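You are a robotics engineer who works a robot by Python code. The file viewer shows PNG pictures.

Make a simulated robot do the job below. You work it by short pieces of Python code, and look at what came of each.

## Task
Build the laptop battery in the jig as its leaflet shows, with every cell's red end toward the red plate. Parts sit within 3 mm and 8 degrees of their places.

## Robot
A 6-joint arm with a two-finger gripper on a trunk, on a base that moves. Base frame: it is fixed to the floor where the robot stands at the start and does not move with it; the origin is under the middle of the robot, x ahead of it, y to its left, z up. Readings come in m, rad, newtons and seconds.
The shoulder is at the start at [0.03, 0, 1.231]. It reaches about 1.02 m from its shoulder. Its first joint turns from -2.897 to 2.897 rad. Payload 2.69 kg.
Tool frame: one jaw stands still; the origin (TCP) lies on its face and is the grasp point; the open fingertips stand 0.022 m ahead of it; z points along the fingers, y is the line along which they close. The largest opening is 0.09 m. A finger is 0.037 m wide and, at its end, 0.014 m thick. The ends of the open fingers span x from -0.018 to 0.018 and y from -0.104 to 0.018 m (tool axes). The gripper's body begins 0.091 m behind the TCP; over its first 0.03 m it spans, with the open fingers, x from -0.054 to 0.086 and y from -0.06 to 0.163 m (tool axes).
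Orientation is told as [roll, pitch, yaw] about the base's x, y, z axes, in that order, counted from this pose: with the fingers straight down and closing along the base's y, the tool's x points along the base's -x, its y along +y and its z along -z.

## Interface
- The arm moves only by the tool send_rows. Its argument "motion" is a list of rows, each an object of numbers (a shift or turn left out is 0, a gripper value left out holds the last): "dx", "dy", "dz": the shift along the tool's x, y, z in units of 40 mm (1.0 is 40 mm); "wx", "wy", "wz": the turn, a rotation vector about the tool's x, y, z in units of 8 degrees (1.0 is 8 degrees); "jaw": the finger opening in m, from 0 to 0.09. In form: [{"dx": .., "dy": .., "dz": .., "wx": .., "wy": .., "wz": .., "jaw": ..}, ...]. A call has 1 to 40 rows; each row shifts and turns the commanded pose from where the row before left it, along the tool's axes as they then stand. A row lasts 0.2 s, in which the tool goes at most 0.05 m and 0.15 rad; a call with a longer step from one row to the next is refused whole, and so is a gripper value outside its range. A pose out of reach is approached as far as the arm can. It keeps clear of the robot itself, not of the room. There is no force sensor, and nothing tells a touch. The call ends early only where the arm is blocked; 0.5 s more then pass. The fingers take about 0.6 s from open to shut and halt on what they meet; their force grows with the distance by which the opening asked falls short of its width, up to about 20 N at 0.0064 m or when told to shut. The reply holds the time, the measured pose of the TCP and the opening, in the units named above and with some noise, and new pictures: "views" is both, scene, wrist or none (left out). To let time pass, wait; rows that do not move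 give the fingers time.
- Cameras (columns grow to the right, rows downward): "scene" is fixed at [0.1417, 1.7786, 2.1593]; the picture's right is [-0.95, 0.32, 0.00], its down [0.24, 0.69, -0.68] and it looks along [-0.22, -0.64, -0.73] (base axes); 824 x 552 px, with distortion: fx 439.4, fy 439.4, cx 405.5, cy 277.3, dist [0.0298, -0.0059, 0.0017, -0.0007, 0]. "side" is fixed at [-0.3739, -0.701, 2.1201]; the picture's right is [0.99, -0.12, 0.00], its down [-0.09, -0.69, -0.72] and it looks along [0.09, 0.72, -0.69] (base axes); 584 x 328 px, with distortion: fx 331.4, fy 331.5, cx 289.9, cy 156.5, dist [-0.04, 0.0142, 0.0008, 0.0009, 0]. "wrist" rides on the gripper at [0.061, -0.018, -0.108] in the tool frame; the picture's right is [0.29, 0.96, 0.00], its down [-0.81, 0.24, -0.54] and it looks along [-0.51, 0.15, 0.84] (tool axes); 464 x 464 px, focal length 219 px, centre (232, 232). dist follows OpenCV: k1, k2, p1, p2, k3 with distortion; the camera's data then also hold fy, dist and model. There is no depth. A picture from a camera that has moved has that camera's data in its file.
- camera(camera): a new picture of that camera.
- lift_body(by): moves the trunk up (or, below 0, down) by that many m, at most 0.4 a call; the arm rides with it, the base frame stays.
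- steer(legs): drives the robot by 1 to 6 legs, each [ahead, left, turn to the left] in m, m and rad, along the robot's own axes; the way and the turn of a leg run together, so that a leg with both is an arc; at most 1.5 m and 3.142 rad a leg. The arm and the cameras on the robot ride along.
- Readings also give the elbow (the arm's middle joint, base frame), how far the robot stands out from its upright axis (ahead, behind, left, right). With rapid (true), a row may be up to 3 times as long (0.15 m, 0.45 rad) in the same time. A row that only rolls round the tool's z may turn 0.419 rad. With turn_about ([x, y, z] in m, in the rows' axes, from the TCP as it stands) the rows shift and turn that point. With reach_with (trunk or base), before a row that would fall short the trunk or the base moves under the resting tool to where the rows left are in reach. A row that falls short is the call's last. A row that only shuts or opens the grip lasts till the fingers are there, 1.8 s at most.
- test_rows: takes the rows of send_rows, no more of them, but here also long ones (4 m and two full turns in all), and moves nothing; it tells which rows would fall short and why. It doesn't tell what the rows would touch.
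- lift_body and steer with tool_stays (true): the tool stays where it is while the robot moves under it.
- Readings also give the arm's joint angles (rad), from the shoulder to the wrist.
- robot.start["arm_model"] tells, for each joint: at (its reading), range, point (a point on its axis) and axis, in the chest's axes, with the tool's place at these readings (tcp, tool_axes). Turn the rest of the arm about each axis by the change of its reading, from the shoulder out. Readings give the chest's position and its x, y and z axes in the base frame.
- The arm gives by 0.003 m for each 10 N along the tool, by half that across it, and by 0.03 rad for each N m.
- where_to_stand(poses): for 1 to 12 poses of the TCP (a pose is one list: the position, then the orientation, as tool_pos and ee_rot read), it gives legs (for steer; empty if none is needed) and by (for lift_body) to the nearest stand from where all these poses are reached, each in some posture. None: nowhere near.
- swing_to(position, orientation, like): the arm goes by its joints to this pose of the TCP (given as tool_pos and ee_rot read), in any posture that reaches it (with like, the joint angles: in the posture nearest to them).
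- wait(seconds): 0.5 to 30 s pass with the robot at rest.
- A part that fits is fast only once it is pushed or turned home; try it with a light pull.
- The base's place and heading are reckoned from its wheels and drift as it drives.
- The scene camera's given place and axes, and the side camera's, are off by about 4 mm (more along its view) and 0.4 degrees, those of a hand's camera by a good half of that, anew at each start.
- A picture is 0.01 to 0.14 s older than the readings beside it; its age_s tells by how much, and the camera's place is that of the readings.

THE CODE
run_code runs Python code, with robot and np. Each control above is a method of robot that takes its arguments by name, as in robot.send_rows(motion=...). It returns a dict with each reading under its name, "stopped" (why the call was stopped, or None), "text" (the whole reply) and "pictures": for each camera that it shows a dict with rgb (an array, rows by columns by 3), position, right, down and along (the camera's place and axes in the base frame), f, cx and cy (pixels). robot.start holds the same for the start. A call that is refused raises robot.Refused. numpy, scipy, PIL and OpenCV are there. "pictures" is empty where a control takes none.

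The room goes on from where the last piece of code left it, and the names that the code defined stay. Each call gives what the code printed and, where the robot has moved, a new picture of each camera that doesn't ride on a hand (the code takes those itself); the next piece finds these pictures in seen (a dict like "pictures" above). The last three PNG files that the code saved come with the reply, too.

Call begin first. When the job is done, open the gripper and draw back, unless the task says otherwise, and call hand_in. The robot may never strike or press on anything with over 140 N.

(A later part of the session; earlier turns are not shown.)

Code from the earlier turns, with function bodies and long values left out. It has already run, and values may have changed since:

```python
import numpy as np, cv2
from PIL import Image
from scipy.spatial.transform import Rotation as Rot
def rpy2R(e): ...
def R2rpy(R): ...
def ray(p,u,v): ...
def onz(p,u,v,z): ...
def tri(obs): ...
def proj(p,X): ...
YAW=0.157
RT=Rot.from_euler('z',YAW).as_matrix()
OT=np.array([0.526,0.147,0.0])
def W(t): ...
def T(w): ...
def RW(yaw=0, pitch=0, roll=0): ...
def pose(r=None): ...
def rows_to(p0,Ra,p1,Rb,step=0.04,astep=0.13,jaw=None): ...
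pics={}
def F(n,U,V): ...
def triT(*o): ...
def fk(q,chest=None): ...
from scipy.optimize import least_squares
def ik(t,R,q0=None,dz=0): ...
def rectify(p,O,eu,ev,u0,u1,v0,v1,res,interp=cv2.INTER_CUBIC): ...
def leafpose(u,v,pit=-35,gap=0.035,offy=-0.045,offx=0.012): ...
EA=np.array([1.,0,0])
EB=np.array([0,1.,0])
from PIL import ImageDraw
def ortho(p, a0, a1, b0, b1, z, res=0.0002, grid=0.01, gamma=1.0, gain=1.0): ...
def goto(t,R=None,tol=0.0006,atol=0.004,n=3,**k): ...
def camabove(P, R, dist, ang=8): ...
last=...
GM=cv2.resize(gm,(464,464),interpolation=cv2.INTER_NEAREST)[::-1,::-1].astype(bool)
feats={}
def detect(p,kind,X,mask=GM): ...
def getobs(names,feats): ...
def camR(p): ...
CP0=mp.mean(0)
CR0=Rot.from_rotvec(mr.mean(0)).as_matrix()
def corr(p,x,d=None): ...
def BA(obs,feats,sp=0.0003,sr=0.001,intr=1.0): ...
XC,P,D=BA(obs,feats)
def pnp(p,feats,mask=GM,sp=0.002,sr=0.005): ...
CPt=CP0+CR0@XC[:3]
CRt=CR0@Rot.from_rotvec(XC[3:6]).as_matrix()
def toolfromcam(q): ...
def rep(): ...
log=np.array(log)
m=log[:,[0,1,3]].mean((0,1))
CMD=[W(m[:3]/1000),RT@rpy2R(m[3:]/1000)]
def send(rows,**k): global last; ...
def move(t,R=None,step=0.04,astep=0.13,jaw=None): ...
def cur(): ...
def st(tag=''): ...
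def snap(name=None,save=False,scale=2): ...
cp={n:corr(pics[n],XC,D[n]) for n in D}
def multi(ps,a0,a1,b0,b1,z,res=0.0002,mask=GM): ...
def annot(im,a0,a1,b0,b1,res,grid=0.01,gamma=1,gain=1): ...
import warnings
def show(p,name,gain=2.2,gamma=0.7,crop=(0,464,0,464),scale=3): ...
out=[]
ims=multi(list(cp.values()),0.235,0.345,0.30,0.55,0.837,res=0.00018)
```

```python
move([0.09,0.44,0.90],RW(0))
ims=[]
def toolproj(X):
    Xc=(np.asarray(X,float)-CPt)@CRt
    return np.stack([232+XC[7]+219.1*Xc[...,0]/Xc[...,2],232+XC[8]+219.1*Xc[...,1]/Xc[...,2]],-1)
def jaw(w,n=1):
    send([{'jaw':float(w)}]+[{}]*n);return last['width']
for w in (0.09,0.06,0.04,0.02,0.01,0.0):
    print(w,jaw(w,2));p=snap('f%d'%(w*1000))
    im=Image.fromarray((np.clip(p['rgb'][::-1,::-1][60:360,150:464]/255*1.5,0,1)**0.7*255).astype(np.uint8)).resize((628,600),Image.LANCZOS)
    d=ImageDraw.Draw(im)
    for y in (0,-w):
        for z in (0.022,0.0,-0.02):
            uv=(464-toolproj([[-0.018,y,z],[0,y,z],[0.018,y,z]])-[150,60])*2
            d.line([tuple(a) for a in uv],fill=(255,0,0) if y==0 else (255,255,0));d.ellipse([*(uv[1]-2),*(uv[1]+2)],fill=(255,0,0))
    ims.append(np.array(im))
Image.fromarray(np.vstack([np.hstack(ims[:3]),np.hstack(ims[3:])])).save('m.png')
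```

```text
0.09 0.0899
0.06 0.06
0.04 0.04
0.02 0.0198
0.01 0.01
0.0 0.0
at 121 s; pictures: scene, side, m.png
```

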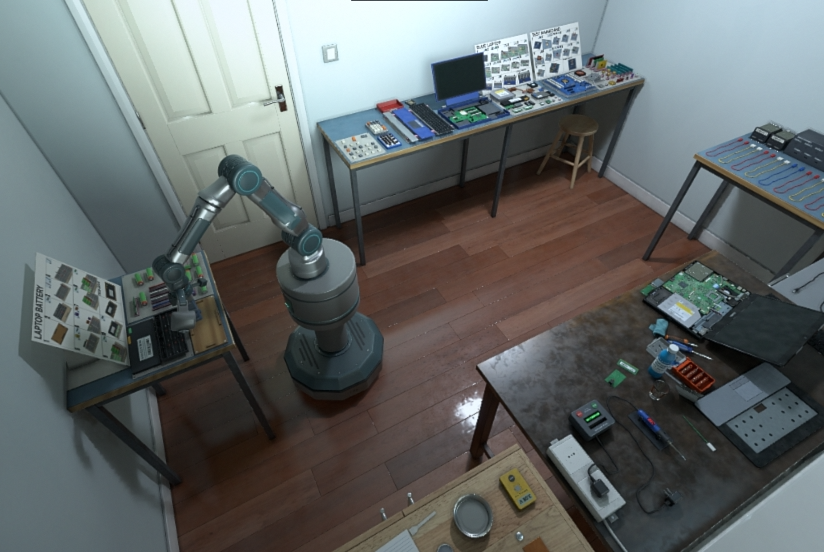

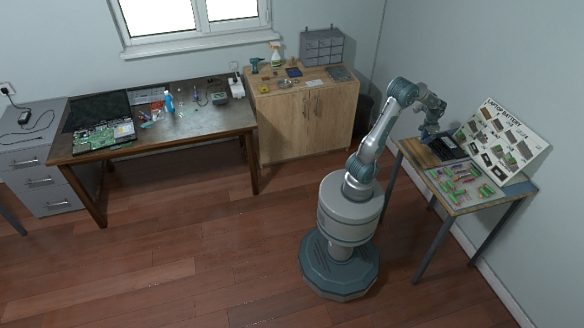

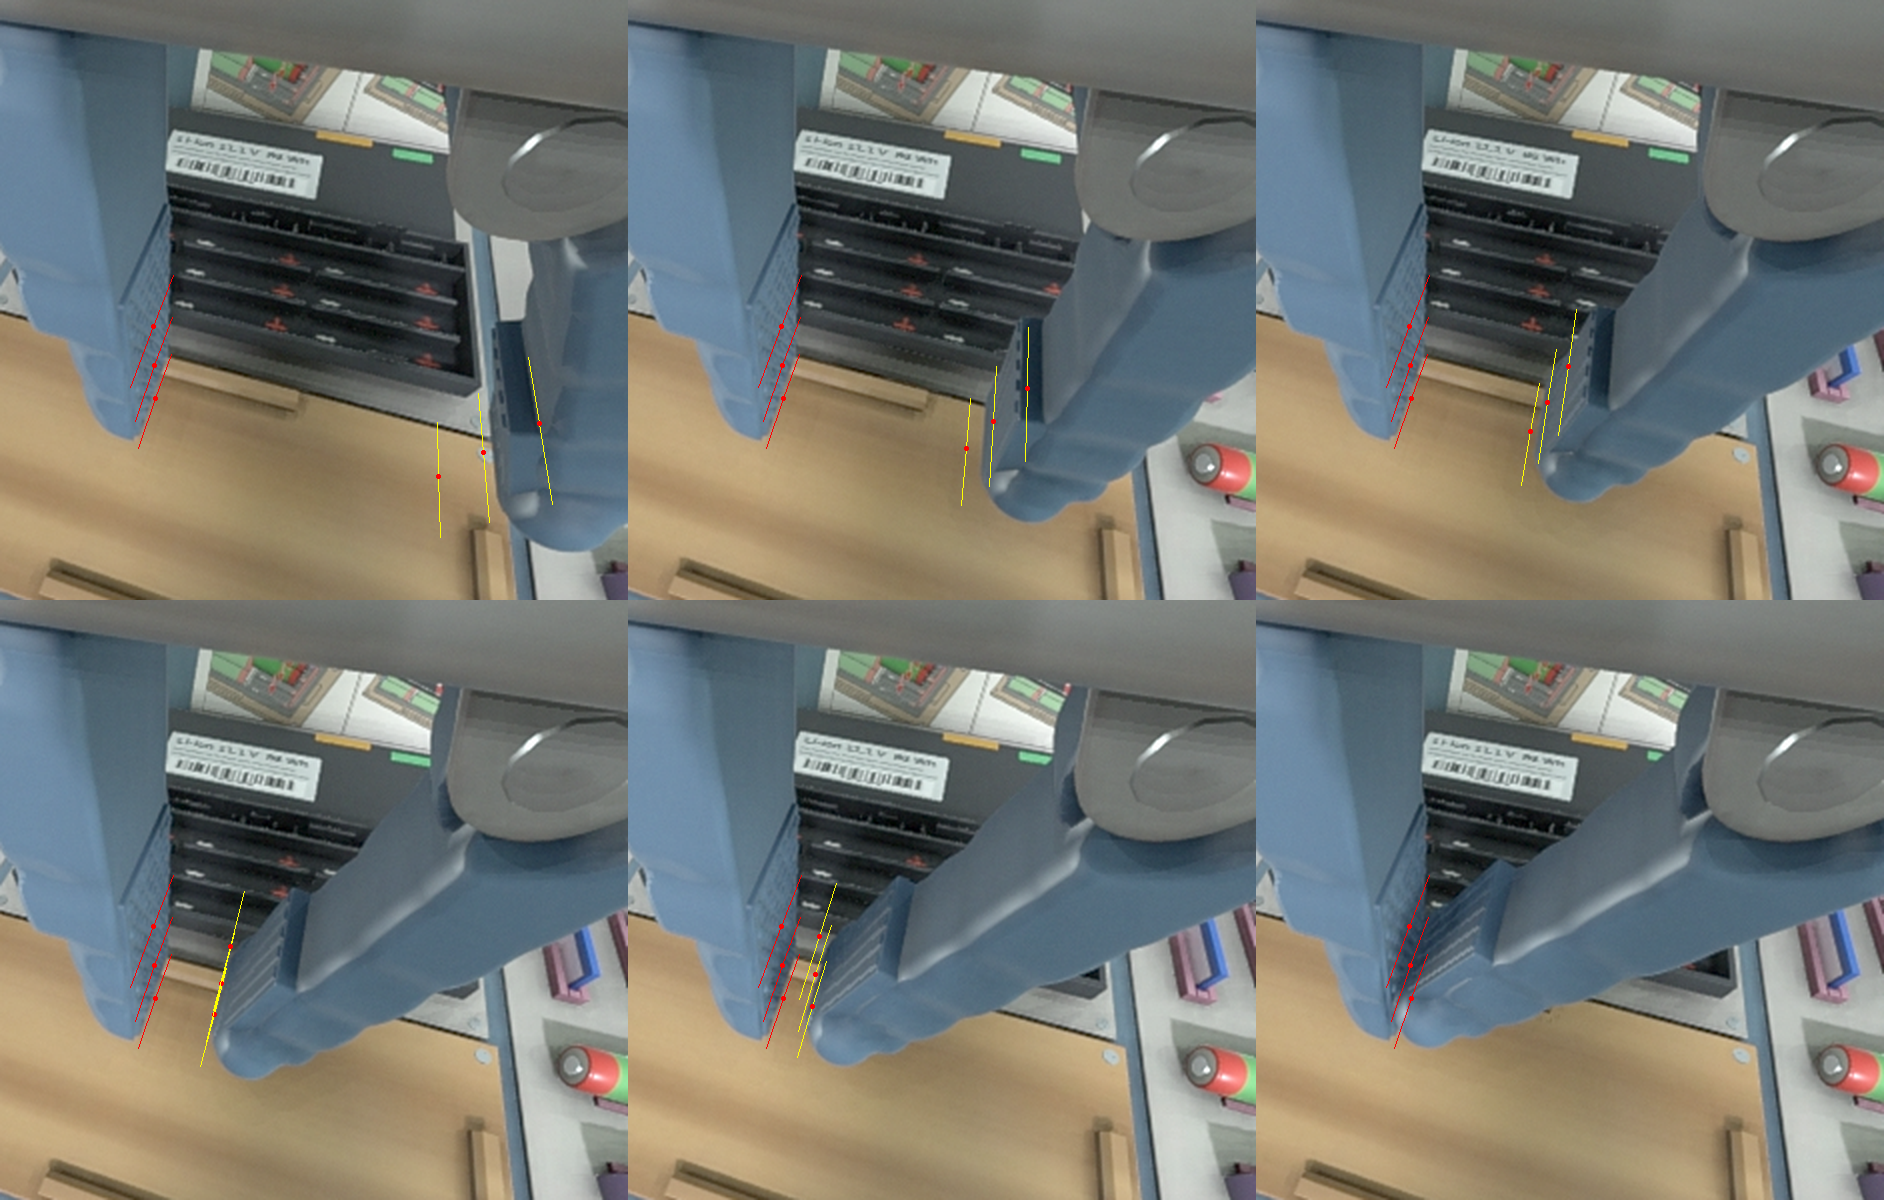

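```python
sc=seen['scene'];sd=seen['side']
for n,(u,v,z) in dict(deskcorner=(477,365,.75),deskleg=(478,456,0),cab=(515,445,.85),cab2=(335,551,.85),myleg=(272,438,0),longleg=(363,264,0),longleg2=(494,217,0),longtop=(350,167,.8),longtop2=(645,80,.8)).items(): print(n,onz(sc,u,v,z))
def viewpose(c,dist,zdir,sign=1):
    x=sign*np.array(c['along']);x/=np.linalg.norm(x);z=np.array(zdir,float);z-=x*(z@x);z/=np.linalg.norm(z);R=np.array([x,np.cross(z,x),z]).T
    return c['position']+dist*np.array(c['along'])-R@[0,-0.03,0],R
for nm,c in(('scene',sc),('side',sd)):
    for zn,zd in(('right',c['right']),('left',-c['right']),('down',c['down'])):
        p_,R_=viewpose(c,0.27 if nm=='scene' else 0.21,zd)
        try:
            r=robot.where_to_stand(poses=[list(map(float,np.r_[p_,R2rpy(R_)]))]);print(nm,zn,p_,r['text'][:200])
        except Exception as e: print(e)
```

```text
deskcorner [-0.3901  1.041   0.75  ]
deskleg [-0.4594  1.1101  0.    ]
cab [-0.3415  1.3793  0.85  ]
cab2 [0.2262 1.4706 0.85  ]
myleg [0.4726 0.6949 0.    ]
longleg [-0.2734 -0.3369  0.    ]
longleg2 [-1.3598 -0.5018  0.    ]
longtop [-0.2491 -0.3026  0.8   ]
longtop2 [-2.5123 -0.6871  0.8   ]
scene right [0.0749 1.5838 1.9821] legs: [[0.3, 0.675, 0.0]]
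by: 0.5
scene left [0.0892 1.6254 1.9412] legs: None
by: None
scene down [0.0537 1.6143 1.9617] legs: None
by: None
side right [-0.3526 -0.5302  1.9961] legs: [[-0.75, -0.45, 0.0]]
by: 0.5
side left [-0.3577 -0.5715  1.9529] legs: [[-0.075, -0.675, 0.0]]
by: 0.5
side down [-0.3254 -0.5545  1.9745] legs: None
by: None
at 121 s; pictures: scene, side
```

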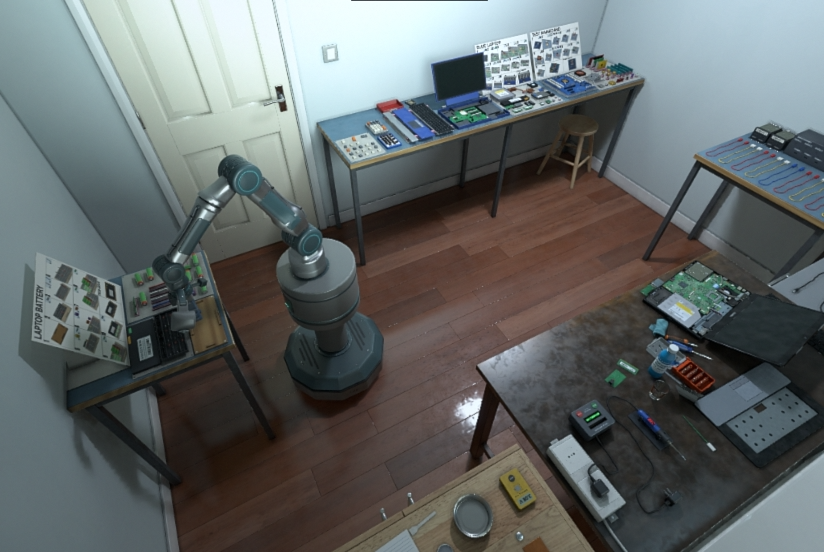

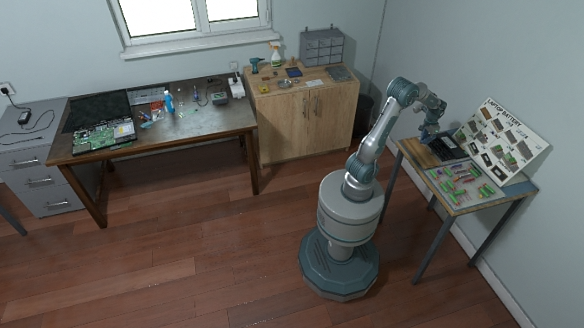

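```python
jaw(0.09)
move([0.05,0.30,1.0],RW(0))
last=robot.lift_body(by=0.4);last=robot.lift_body(by=0.1)
last=robot.steer(legs=[[0,0.40,0],[0.10,0.22,0]]);print(last['stopped'],last['robot x, y, heading'],last['tool_pos'])
q_home=last['joint angles'];home=(last['tool_pos'],last['ee_rot'])
p_,R_=viewpose(sc,0.27,sc['right'])
try:
    last=robot.swing_to(position=list(map(float,p_)),orientation=list(map(float,R2rpy(R_))));print(last['text'])
except Exception as e: print(e)
CMD[0],CMD[1]=pose()
```

```text
None [0.0845, 1.0047, 0.149] [0.5335, 1.0868, 1.5002]
time: 138.4
tool_pos: [0.0747, 1.5839, 1.9828]
ee_rot: [1.578, -0.819, 1.236]
width: 0.0897
joint angles: [-1.065, 0.375, 0.0, 0.866, 1.583, 1.592, -0.49]
elbow: [0.1793, 1.1834, 1.8252]
trunk travel left (down, up): [-0.53, 0.01]
robot x, y, heading: [0.0845, 1.0045, 0.149]
stands out: [0.345, 0.27, 0.655, 0.27]
chest position: [0.0872, 1.0068, 1.4606]
chest axes: [[0.9884, 0.152, -0.0014], [-0.152, 0.9884, -0.0021], [0.001, 0.0023, 1.0]]
at 138 s; pictures: scene, side
```

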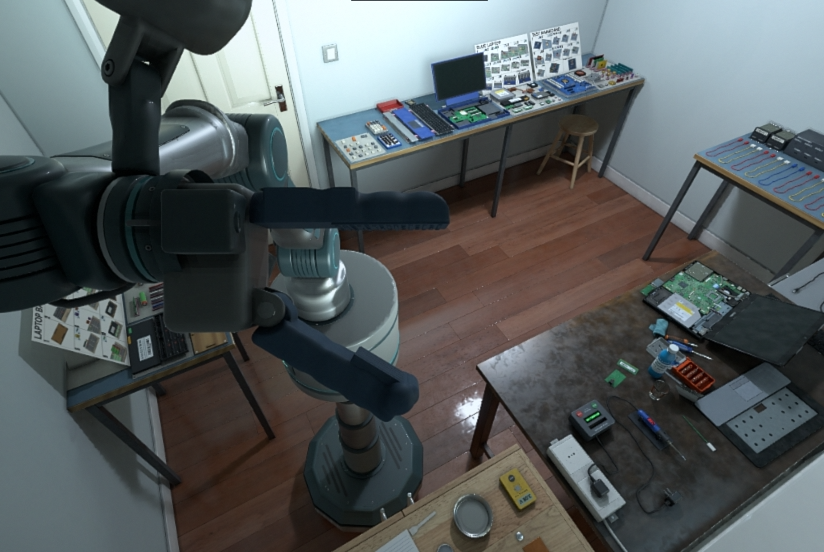

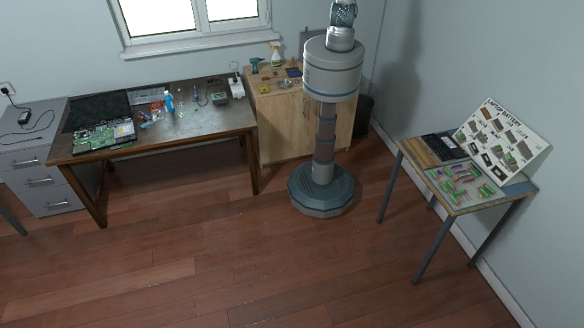

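```python
p_=sc['position']+0.215*sc['along']-R_@[0,-0.008,0.012]
move(T(p_),R_);st()
def prof(w,y0=-0.062,y1=0.024,z0=-0.045,z1=0.032,res=0.00016):
    c=robot.camera(camera='scene')['pictures']['scene'];pics['prof%d'%(w*1000)]=c;c['cmd']=(CMD[0].copy(),CMD[1].copy())
    O=T(CMD[0]);Rt=RT.T@CMD[1]
    im=rectify(c,O,-Rt[:,1],-Rt[:,2],-y1,-y0,-z1,-z0,res)
    im=Image.fromarray((np.clip(im/255*2.5,0,1)**0.7*255).astype(np.uint8));d=ImageDraw.Draw(im)
    for y in np.arange(np.ceil(y0*100)/100,y1,0.01):
        d.text(((y1-y)/res-8,2),'%.0f'%(y*1000),fill=(255,255,0))
        for z in np.arange(np.ceil(z0*100)/100,z1,0.01):
            X,Y=(y1-y)/res,(z-z0)/res;d.line([(X-2,Y),(X+2,Y)],fill=(0,255,255));d.line([(X,Y-2),(X,Y+2)],fill=(0,255,255));d.text((2,Y-5),'%.0f'%(z*1000),fill=(255,255,0))
    d.text((30,20),'w=%.0f'%(w*1000),fill=(255,0,0))
    return np.array(im)
ims=[]
for w in (0.04,0.028,0.018,0.010,0.004,0.0):
    jaw(w,2);ims.append(prof(w))
Image.fromarray(np.vstack([np.hstack(ims[:3]),np.hstack(ims[3:])])).save('m.png')
```

```text
cmd [-185.2 1531.4 2007.4] err [ -9.6 -12.2  -6.4] rpy [ 89.6 -46.9  62.3] w 0.0897
at 146 s; pictures: scene, side, m.png
```

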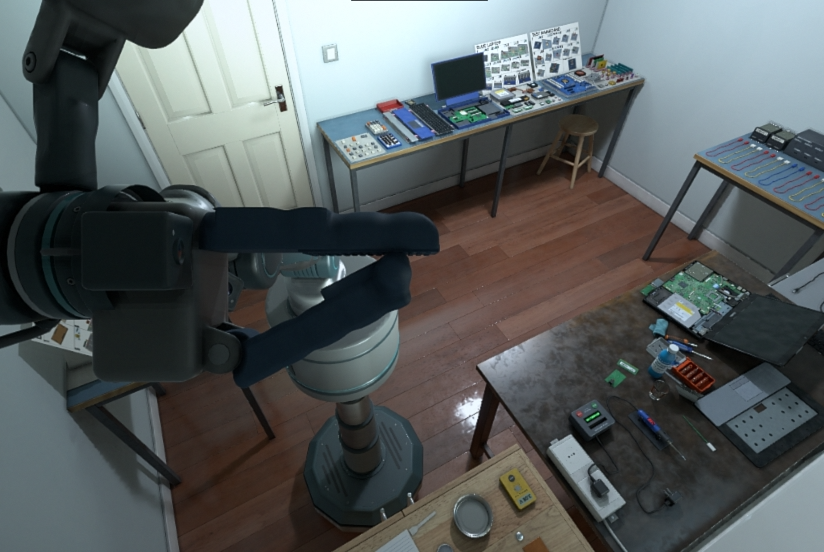

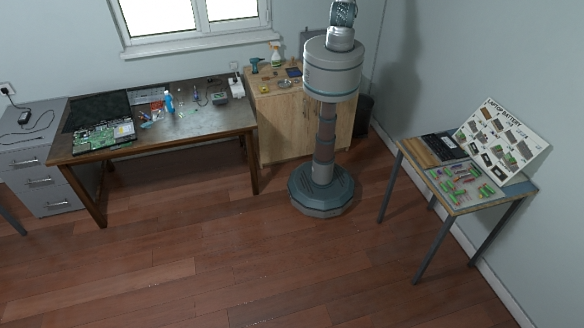

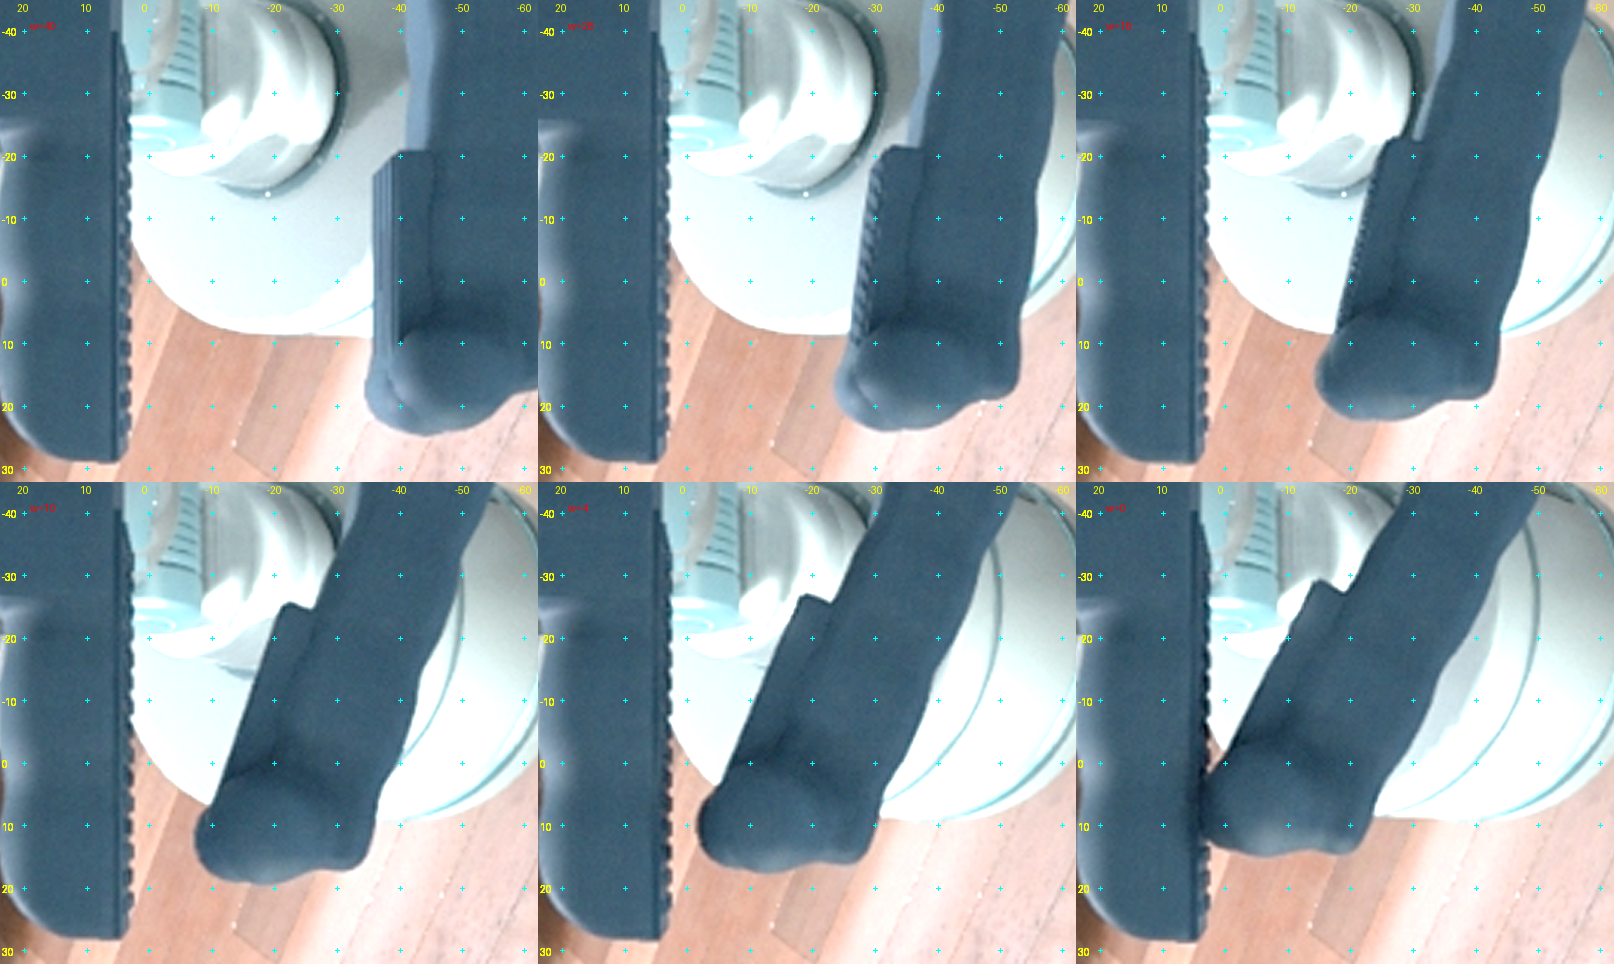

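```python
print(last['joint angles'])
CMD[0],CMD[1]=pose()
p_=sc['position']+0.245*sc['along']-R_@[0,-0.012,0.012]
move(T(p_),R_);st()
CMD[0],CMD[1]=pose()
ims=[]
for w in (0.0,0.004,0.010,0.018):
    jaw(w,2);ims.append(prof(w,y0=-0.05,y1=0.03,z0=-0.03,z1=0.032,res=0.00013))
Image.fromarray(np.vstack([np.hstack(ims[:2]),np.hstack(ims[2:])])).save('m.png')
ims=[]
for w in (0.03,0.05,0.07,0.09):
    jaw(w,2);ims.append(prof(w,y0=-0.125,y1=0.03,z0=-0.085,z1=0.032,res=0.00025))
Image.fromarray(np.vstack([np.hstack(ims[:2]),np.hstack(ims[2:])])).save('m2.png')
st()
```

```text
[-1.051, 0.707, 0.0, 0.209, 1.592, 1.602, -0.169]
 cmd [-196.1 1510.7 1988.2] err [ 0.4 -0.1 -0.8] rpy [ 90.2 -47.2  62.1] w 0.0
 cmd [-195.7 1510.7 1987.4] err [ 0.3 -0.   0.2] rpy [ 90.1 -47.3  62.1] w 0.0902
at 156 s; pictures: scene, side, m.png, m2.png
```

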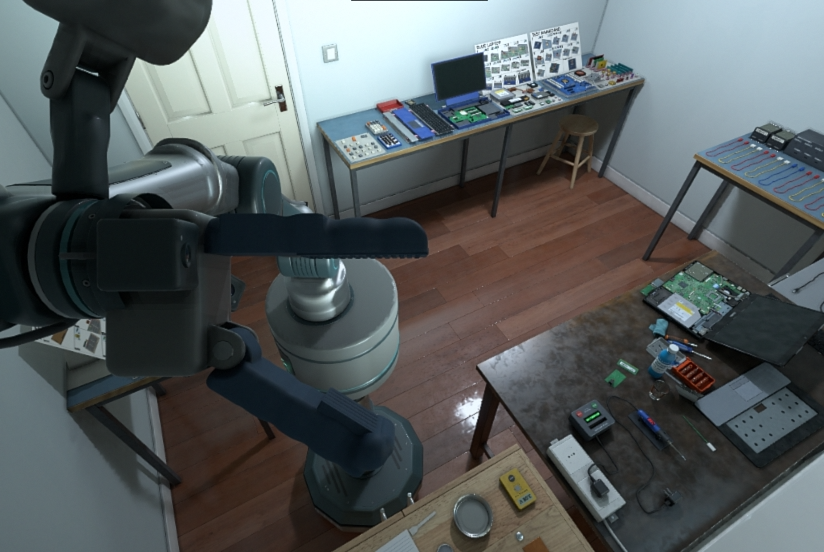

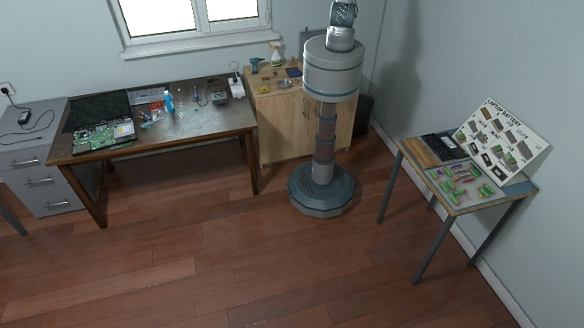

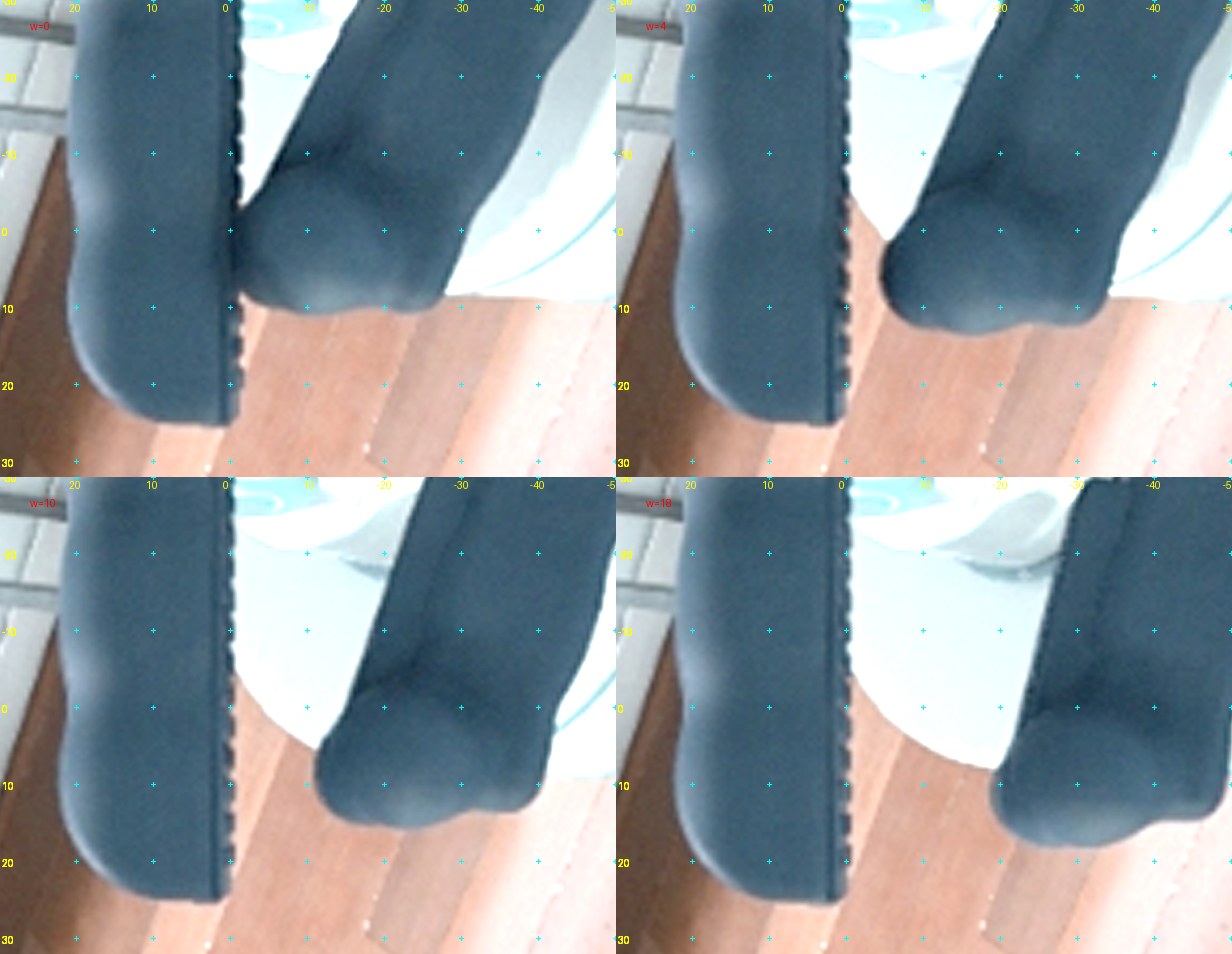

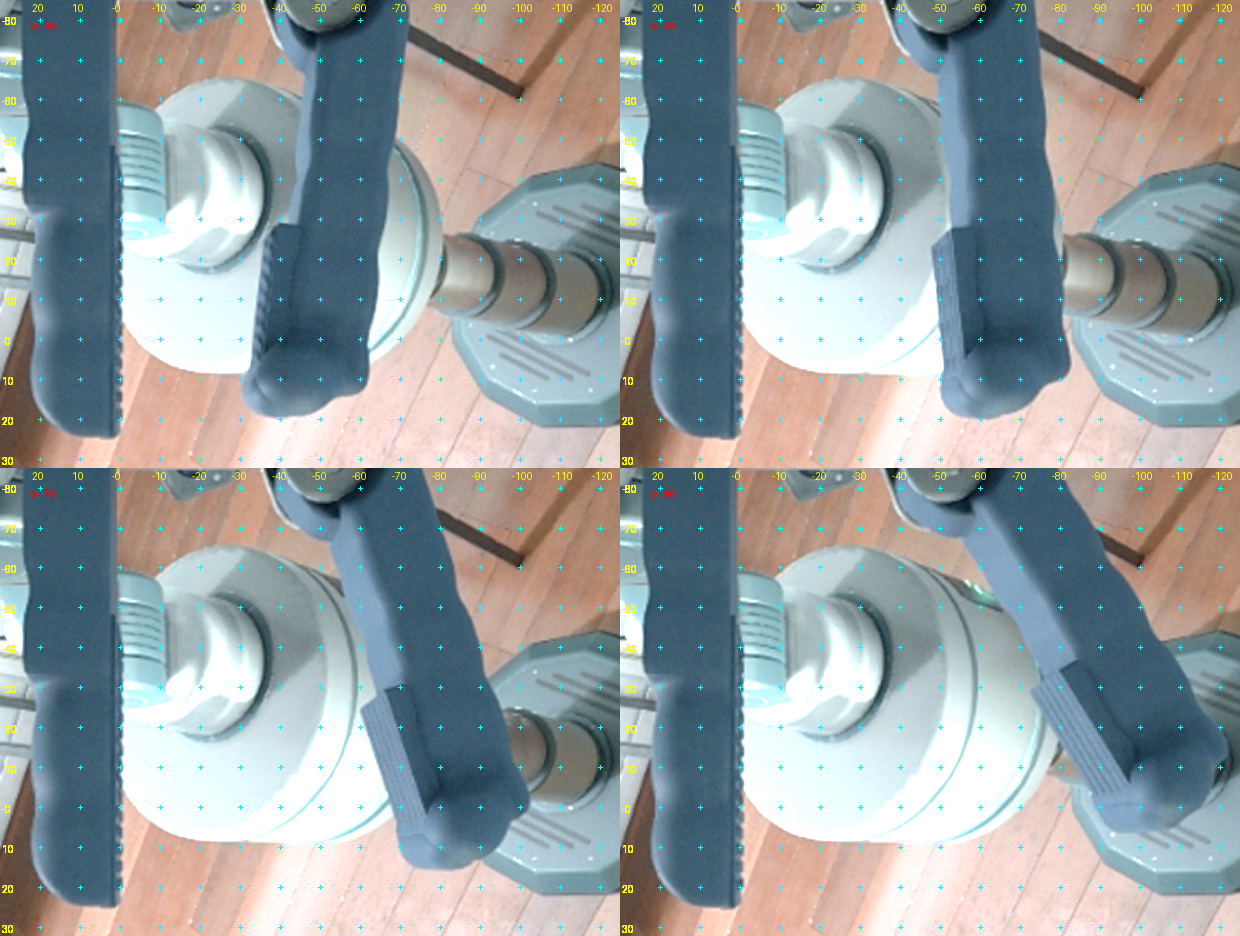

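```python
Rs=CMD[1].copy()
def face(tag,ang,x0=-0.03,x1=0.03,z0=-0.04,z1=0.032,res=0.00013,yp=0.0):
    c=robot.camera(camera='scene')['pictures']['scene'];pics['face'+tag]=c;c['cmd']=(CMD[0].copy(),CMD[1].copy())
    Rt=RT.T@CMD[1];O=T(CMD[0])+Rt[:,1]*yp
    ex=np.cross(Rt[:,2],RT.T@sc['along']);ex/=np.linalg.norm(ex)
    im=rectify(c,O,ex,-Rt[:,2],x0,x1,-z1,-z0,res)
    im=Image.fromarray((np.clip(im/255*2.5,0,1)**0.7*255).astype(np.uint8));d=ImageDraw.Draw(im)
    for y in np.arange(np.ceil(x0*100)/100,x1,0.01):
        d.text(((y-x0)/res-8,2),'%.0f'%(y*1000),fill=(255,255,0))
        for z in np.arange(np.ceil(z0*100)/100,z1,0.01):
            X,Y=(y-x0)/res,(z-z0)/res;d.line([(X-2,Y),(X+2,Y)],fill=(0,255,255));d.line([(X,Y-2),(X,Y+2)],fill=(0,255,255));d.text((2,Y-5),'%.0f'%(z*1000),fill=(255,255,0))
    d.text((30,20),tag,fill=(255,0,0))
    return np.array(im)
ims=[]
jaw(0.018)
p_=sc['position']+0.25*sc['along']-Rs@[0,0,0.012]
move(T(p_),Rs@Rot.from_euler('z',-45,degrees=True).as_matrix());st();ims.append(face('45w18',45,x0=-0.04,x1=0.05)[:,:])
move(T(p_),Rs@Rot.from_euler('z',-90,degrees=True).as_matrix());st();ims.append(face('90w18',90,yp=-0.025))
jaw(0.09,2);ims.append(face('90w90',90))
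Image.fromarray(np.hstack(ims)).save('m.png')
```

```text
cmd [-193.6 1515.5 1976.3] err [1.  0.7 0.7] rpy [ -95.1  -87.8 -112.8] w 0.0174
 cmd [-193.6 1515.5 1976.3] err [ 2.3 -1.8  0.1] rpy [ -90.1  -42.7 -117.7] w 0.0174
at 163 s; pictures: scene, side, m.png
```

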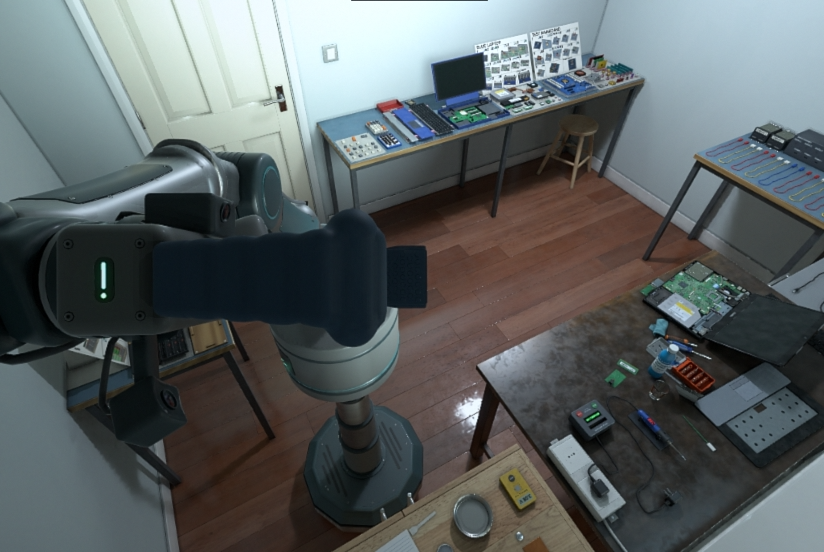

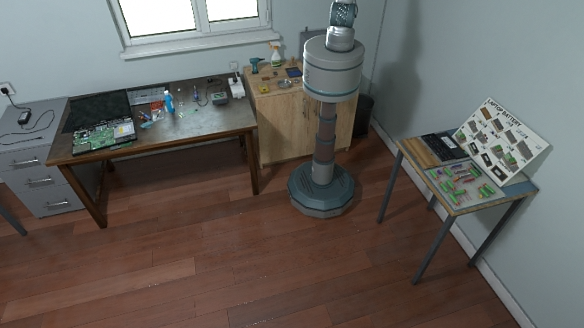

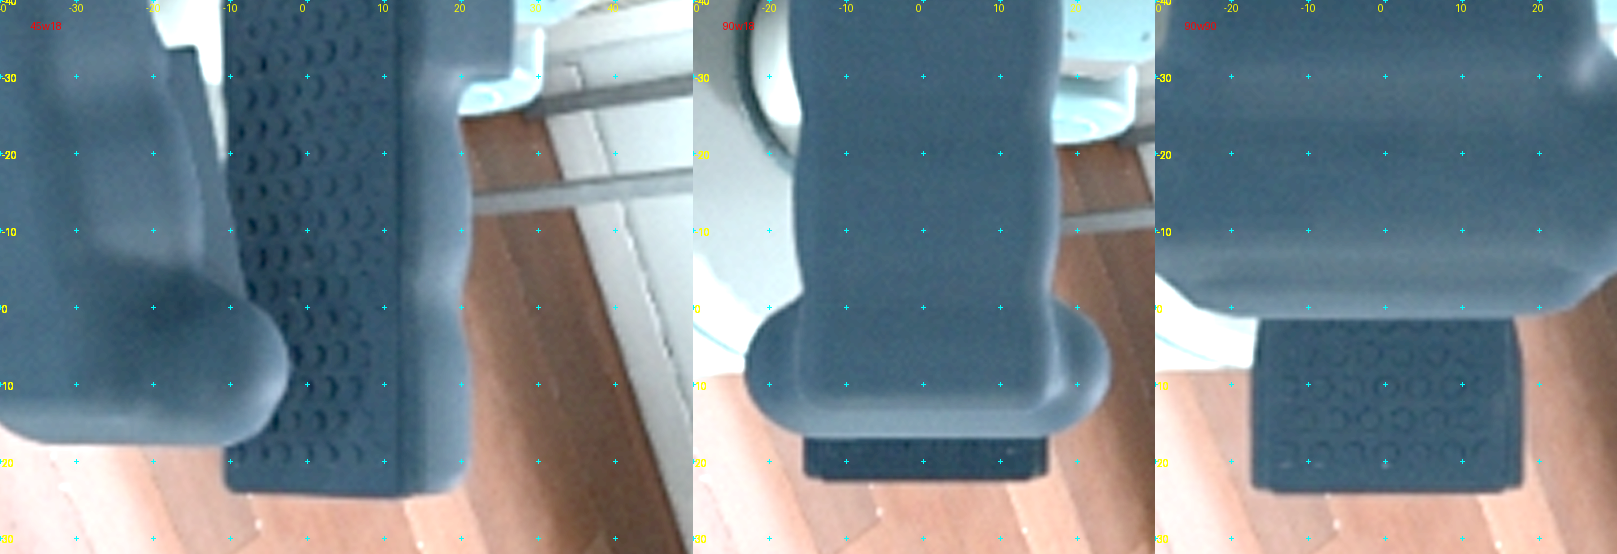

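```python
move(T(sc['position']+0.33*sc['along']),Rs)
last=robot.swing_to(position=home[0],orientation=home[1],like=q_home);print(last['stopped'],last['joint angles'])
last=robot.steer(legs=[[-0.10,-0.22,0],[0,-0.41,0.0]]);print(last['stopped'],last['robot x, y, heading'],T(last['tool_pos']))
last=robot.lift_body(by=-0.4);print(T(last['tool_pos']))
last=robot.lift_body(by=-0.1);print(T(last['tool_pos']),last['trunk travel left (down, up)'])
CMD[0],CMD[1]=pose()
move([0.19,0.448,0.97],RW(0));st()
p=snap('t');ortho(corr(p,XC),0.10,0.34,0.29,0.56,0.837,res=0.00025,gamma=0.6).save('o1.png')
```

```text
None [-0.026, 0.065, 0.0, 1.948, 0.002, 1.127, 0.019]
None [0.0813, 0.3691, 0.157] [0.0487 0.2988 1.4999]
[0.0496 0.2985 1.1016]
[0.0487 0.2989 1.0011] [-0.03, 0.51]
 cmd [190. 448. 970.] err [0.8 3.  0.2] rpy [-0.1  0.1 -0.1] w 0.0894
at 182 s; pictures: scene, side, o1.png
```

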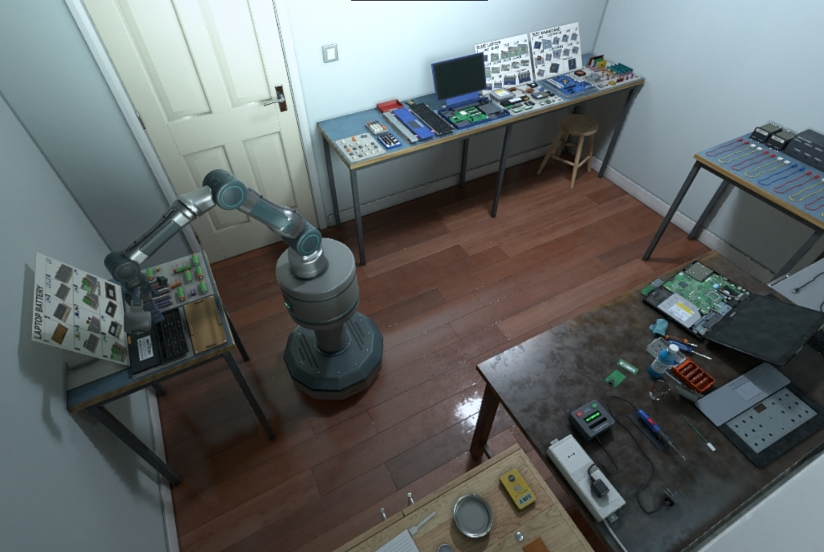

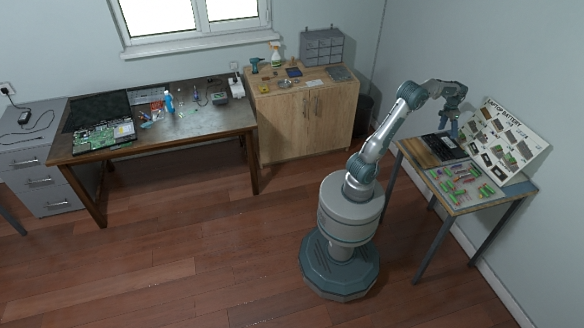

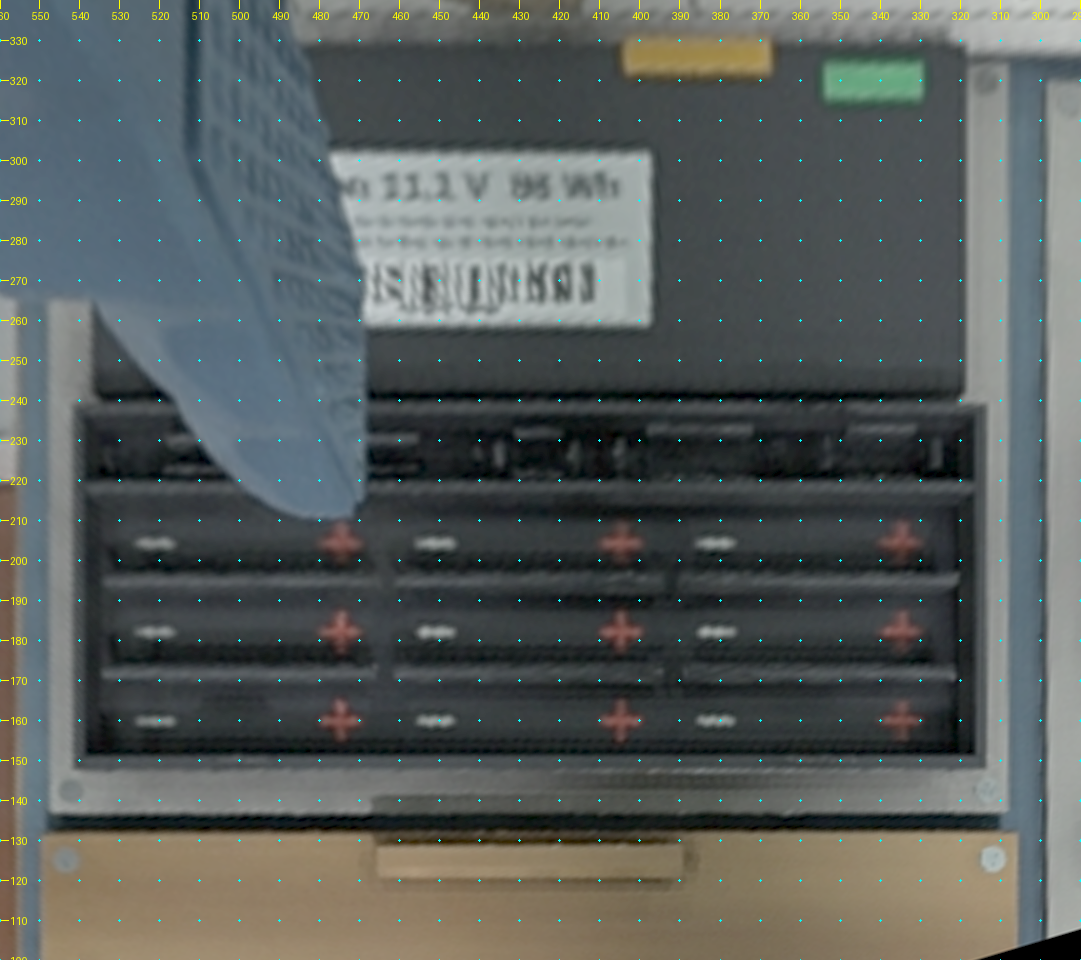

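```python
def shiftframe(da,db,dyaw,about=(0.185,0.425,0)):
    # the table really lies shifted by (da,db) and turned by dyaw about 'about' in the present frame
    global OT,RT,YAW
    oOT,oRT=OT.copy(),RT.copy();c=W(np.array(about)+[da,db,0])
    YAW+=dyaw;RT=Rot.from_euler('z',YAW).as_matrix();OT=c-RT@np.array(about)
    return oOT,oRT
oOT,oRT=shiftframe(-0.0023,0.0034,0)
oldOT,oldRT=oOT,oRT
resid=[]
def note_res(p):
    b,Rb=toolfromcam(corr(p,XC));a,Ra=p['tool'];c,Rc=p['cmd']
    resid.append(np.r_[(a+b)/2-c,(Rot.from_matrix(Ra@Rc.T).as_rotvec()+Rot.from_matrix(Rb@Rc.T).as_rotvec())/2])
def recenter(n=20):
    m=np.mean(resid[-n:],0);CMD[0]=CMD[0]+m[:3];CMD[1]=Rot.from_rotvec(m[3:]).as_matrix()@CMD[1];print('recenter',(m*1000).round(2),'sd',(np.std(resid[-n:],0)*1000).round(2));resid.clear()
reg=[]
for i,(yaw,pit,C,dist) in enumerate([(0,0,[0.15,0.43],0.21),(0,0,[0.08,0.43],0.20),(0,0,[0.06,0.52],0.19),(0,0,[0.06,0.34],0.19),(-45,0,[0.10,0.40],0.22),(-90,0,[0.13,0.36],0.20),(-90,0,[0.10,0.48],0.20),(-90,0,[0.07,0.42],0.25),(0,0,[0.10,0.43],0.27),(60,0,[0.11,0.43],0.23),(90,0,[0.11,0.49],0.20),(90,0,[0.09,0.36],0.20),(90,0,[0.14,0.43],0.25)]):
    R=RW(yaw,pit);move(camabove(C+[0.83],R,dist),R);n='g%d'%i;p=snap(n);note_res(p);reg.append(n)
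recenter()
obs2=getobs(reg,feats)
def fitframe(obs2):
    ns=sorted({o[0] for o in obs2});c0=np.array([0.185,0.425,0])
    grp={n:(np.array([feats[o[1]][1] for o in obs2 if o[0]==n]),np.array([o[2] for o in obs2 if o[0]==n])) for n in ns}
    def f(x):
        Dd=x[4:].reshape(-1,6);Rz=Rot.from_euler('z',x[3]).as_matrix()
        return np.concatenate([(proj(corr(pics[n],XC,Dd[i]),W((grp[n][0]-c0)@Rz.T+c0+x[:3]))-grp[n][1]).ravel()/0.15 for i,n in enumerate(ns)]+[(Dd/np.r_[[.0005]*3,[.001]*3]).ravel()])
    o=least_squares(f,np.zeros(4+6*len(ns)),loss='soft_l1',x_scale=1e-3);print(len(obs2),'rms',np.sqrt(np.mean(o.fun[:2*len(obs2)]**2))*.15,(o.x[:4]*1000).round(2));return o.x[:4]
x=fitframe(obs2);shiftframe(x[0],x[1],x[3]);x=fitframe(getobs(reg,feats))
def rebase(p):
    M=RT@oldRT.T
    return dict(p,position=OT+M@(p['position']-oldOT),right=M@p['right'],down=M@p['down'],along=M@p['along'])
cp={n:rebase(p) for n,p in cp.items()}
for n in reg: cp[n],d,k=pnp(pics[n],feats,sp=0.0005,sr=0.001);print(n,k,(d*1000).round(1))
out=[]
for z in (0.8305,0.836):
    ims=multi([cp[n] for n in reg],0.015,0.145,0.29,0.56,z,res=0.0002)
    out.append(np.array(annot(np.nanmean(ims,0),0.015,0.145,0.29,0.56,0.0002,gamma=1.2,gain=1.6)))
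Image.fromarray(np.vstack(out)).save('o1.png')
```

```text
recenter [ 1.58  1.41 -0.81 -1.97  2.53 -0.17] sd [0.76 0.8  0.83 3.57 2.34 3.33]
179 rms 0.11347579987348988 [-0.45 -0.64  0.13  1.9 ]
180 rms 0.11561937821761473 [-0.01 -0.    0.12  0.06]
g0 20 [ 0.3 -0.9 -0.1 -0.  -0.6 -0.7]
g1 16 [ 0.2  0.6  0.3  1.  -1.4 -0.1]
g2 10 [ 0.8  0.8  0.1  0.3 -0.7  0.5]
g3 11 [-0.5  0.4 -1.1  0.1 -0.4  0.3]
g4 15 [ 0.8  0.  -0.5 -0.4 -0.6  1.6]
g5 11 [-0.2 -0.3 -0.5 -0.1 -1.   0.6]
g6 13 [-0.4  0.1 -0.6  0.2 -0.1 -0.2]
g7 18 [-1.1 -0.4  0.3 -0.1  0.  -0.7]
g8 17 [ 0.5  0.2  0.1  0.  -0.2 -1. ]
g9 17 [-0.3 -1.   0.5  0.6  0.6  0.7]
g10 10 [-0.3  1.1  0.1  0.3  0.   1.5]
g11 21 [-0.8 -0.1 -0.1  0.1 -0.5  0.1]
g12 16 [ 0.8 -0.4 -1.2 -1.3 -0.5 -1.4]
at 202 s; pictures: scene, side, o1.png
```

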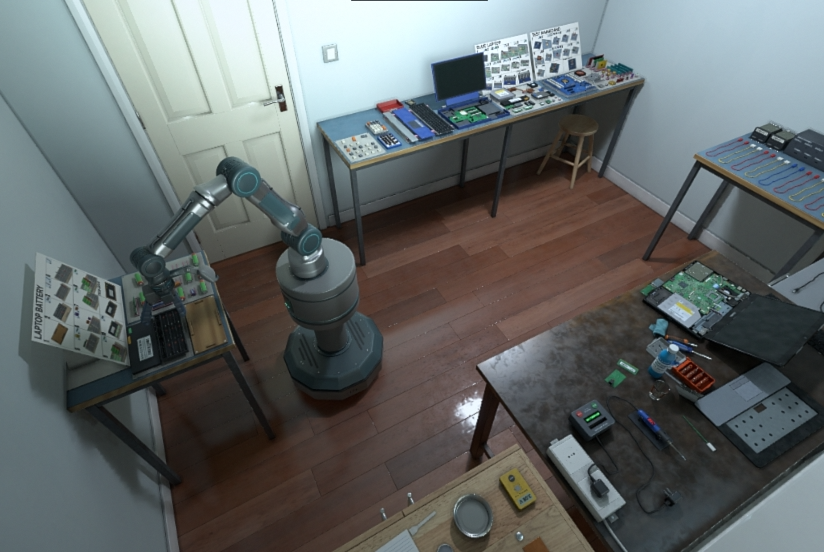

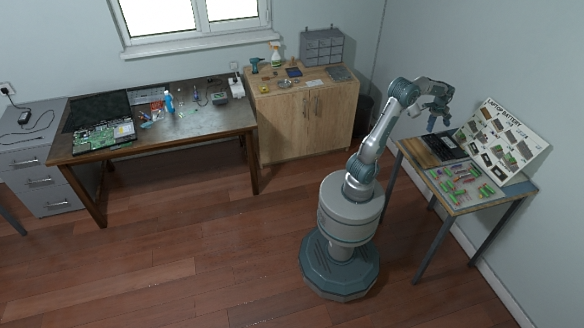

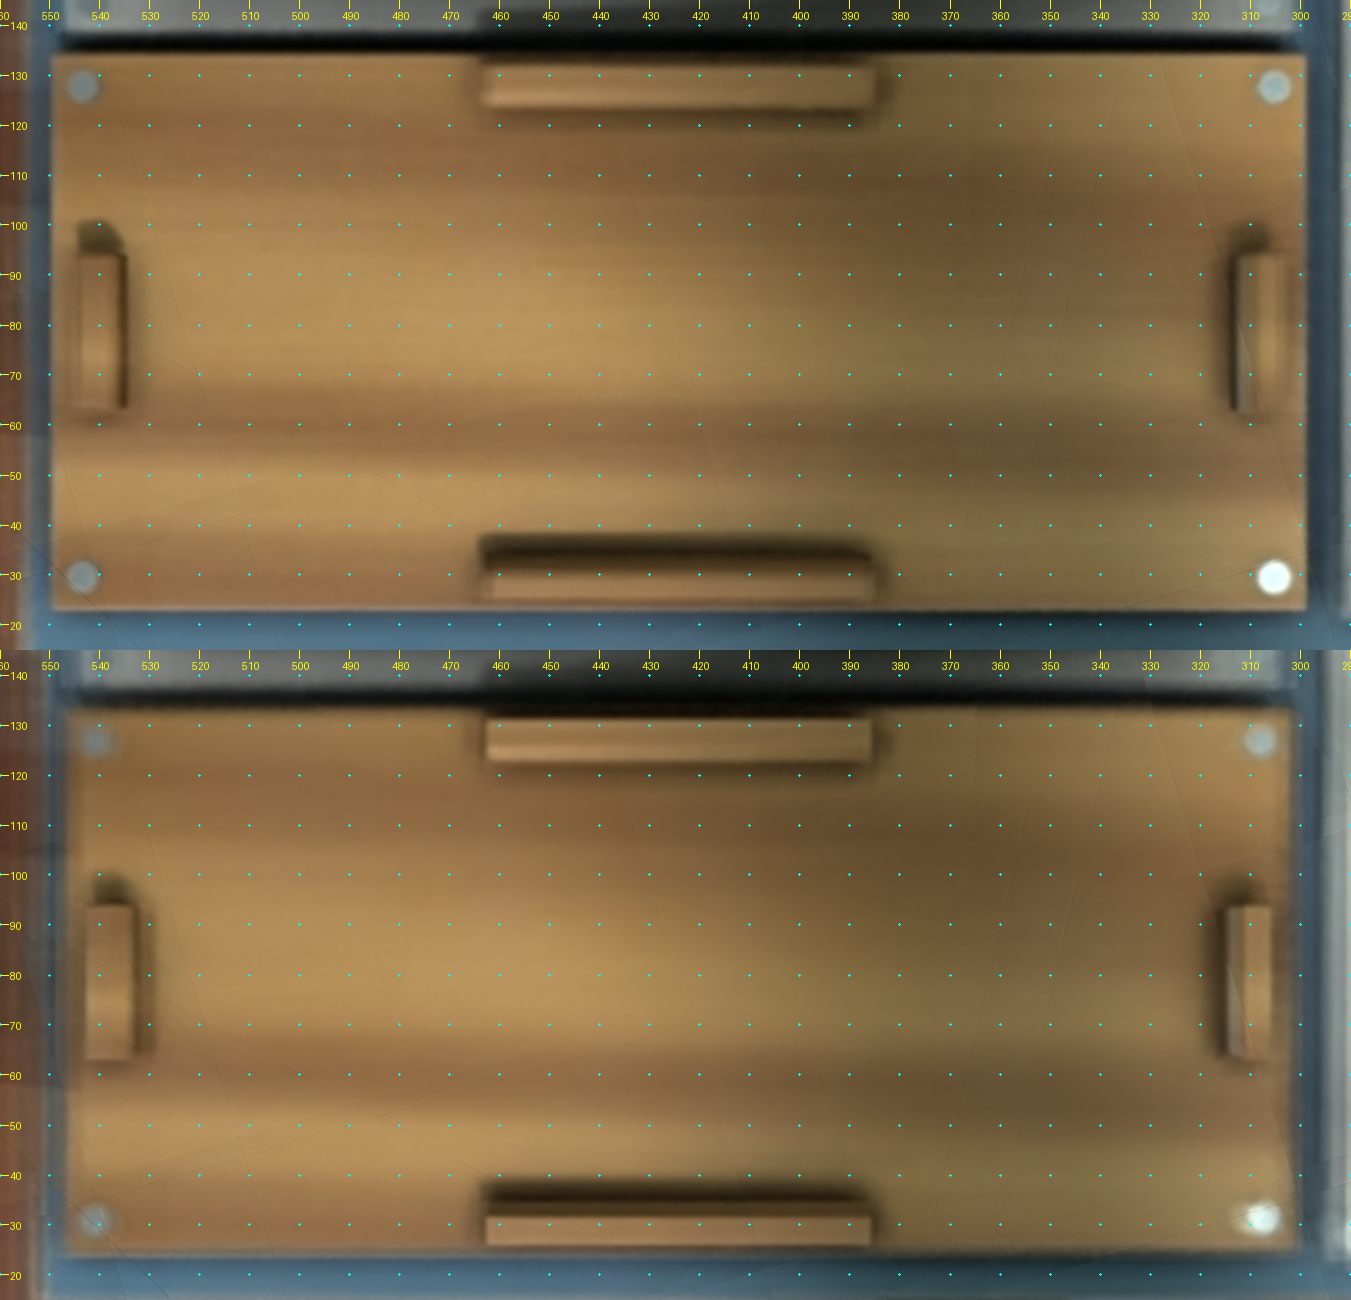

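```python
tv=[]
lst=[(90,0,[0.10,0.26],0.19),(90,0,[0.20,0.24],0.19),(90,0,[0.27,0.22],0.19),(90,0,[0.22,0.10],0.19),(90,0,[0.09,0.12],0.19),(45,0,[0.17,0.17],0.22),
(0,0,[0.08,0.07],0.19),(0,0,[0.08,0.23],0.19),(0,0,[0.16,0.20],0.19),(0,0,[0.17,0.06],0.19),(0,0,[0.26,0.07],0.19),(0,0,[0.26,0.21],0.19),(0,0,[0.17,0.15],0.30),(-45,0,[0.18,0.17],0.22),
(-90,0,[0.23,0.20],0.19),(-90,0,[0.10,0.22],0.19),(-90,0,[0.10,0.10],0.19),(-90,0,[0.21,0.06],0.19),(-135,0,[0.17,0.17],0.22),(-150,0,[0.22,0.20],0.21)]
for i,(yaw,pit,C,dist) in enumerate(lst):
    R=RW(yaw,pit);t=camabove(C+[0.83],R,dist);move(t,R);n='t%d'%i;p=snap(n);note_res(p);tv.append(n);cp[n]=corr(p,XC)
recenter()
for z,nm in ((0.826,'o1'),(0.836,'o2'),(0.843,'o3')):
    ims=multi([cp[n] for n in tv],0.015,0.335,0.01,0.30,z,res=0.00025)
    annot(np.nanmean(ims,0),0.015,0.335,0.01,0.30,0.00025,gamma=1.0,gain=1.4).save(nm+'.png')
```

```text
recenter [-0.02  0.6  -0.73  1.06  0.32 -2.79] sd [0.81 0.72 0.84 2.21 3.6  2.22]
at 232 s; pictures: scene, side, o1.png, o2.png, o3.png
```

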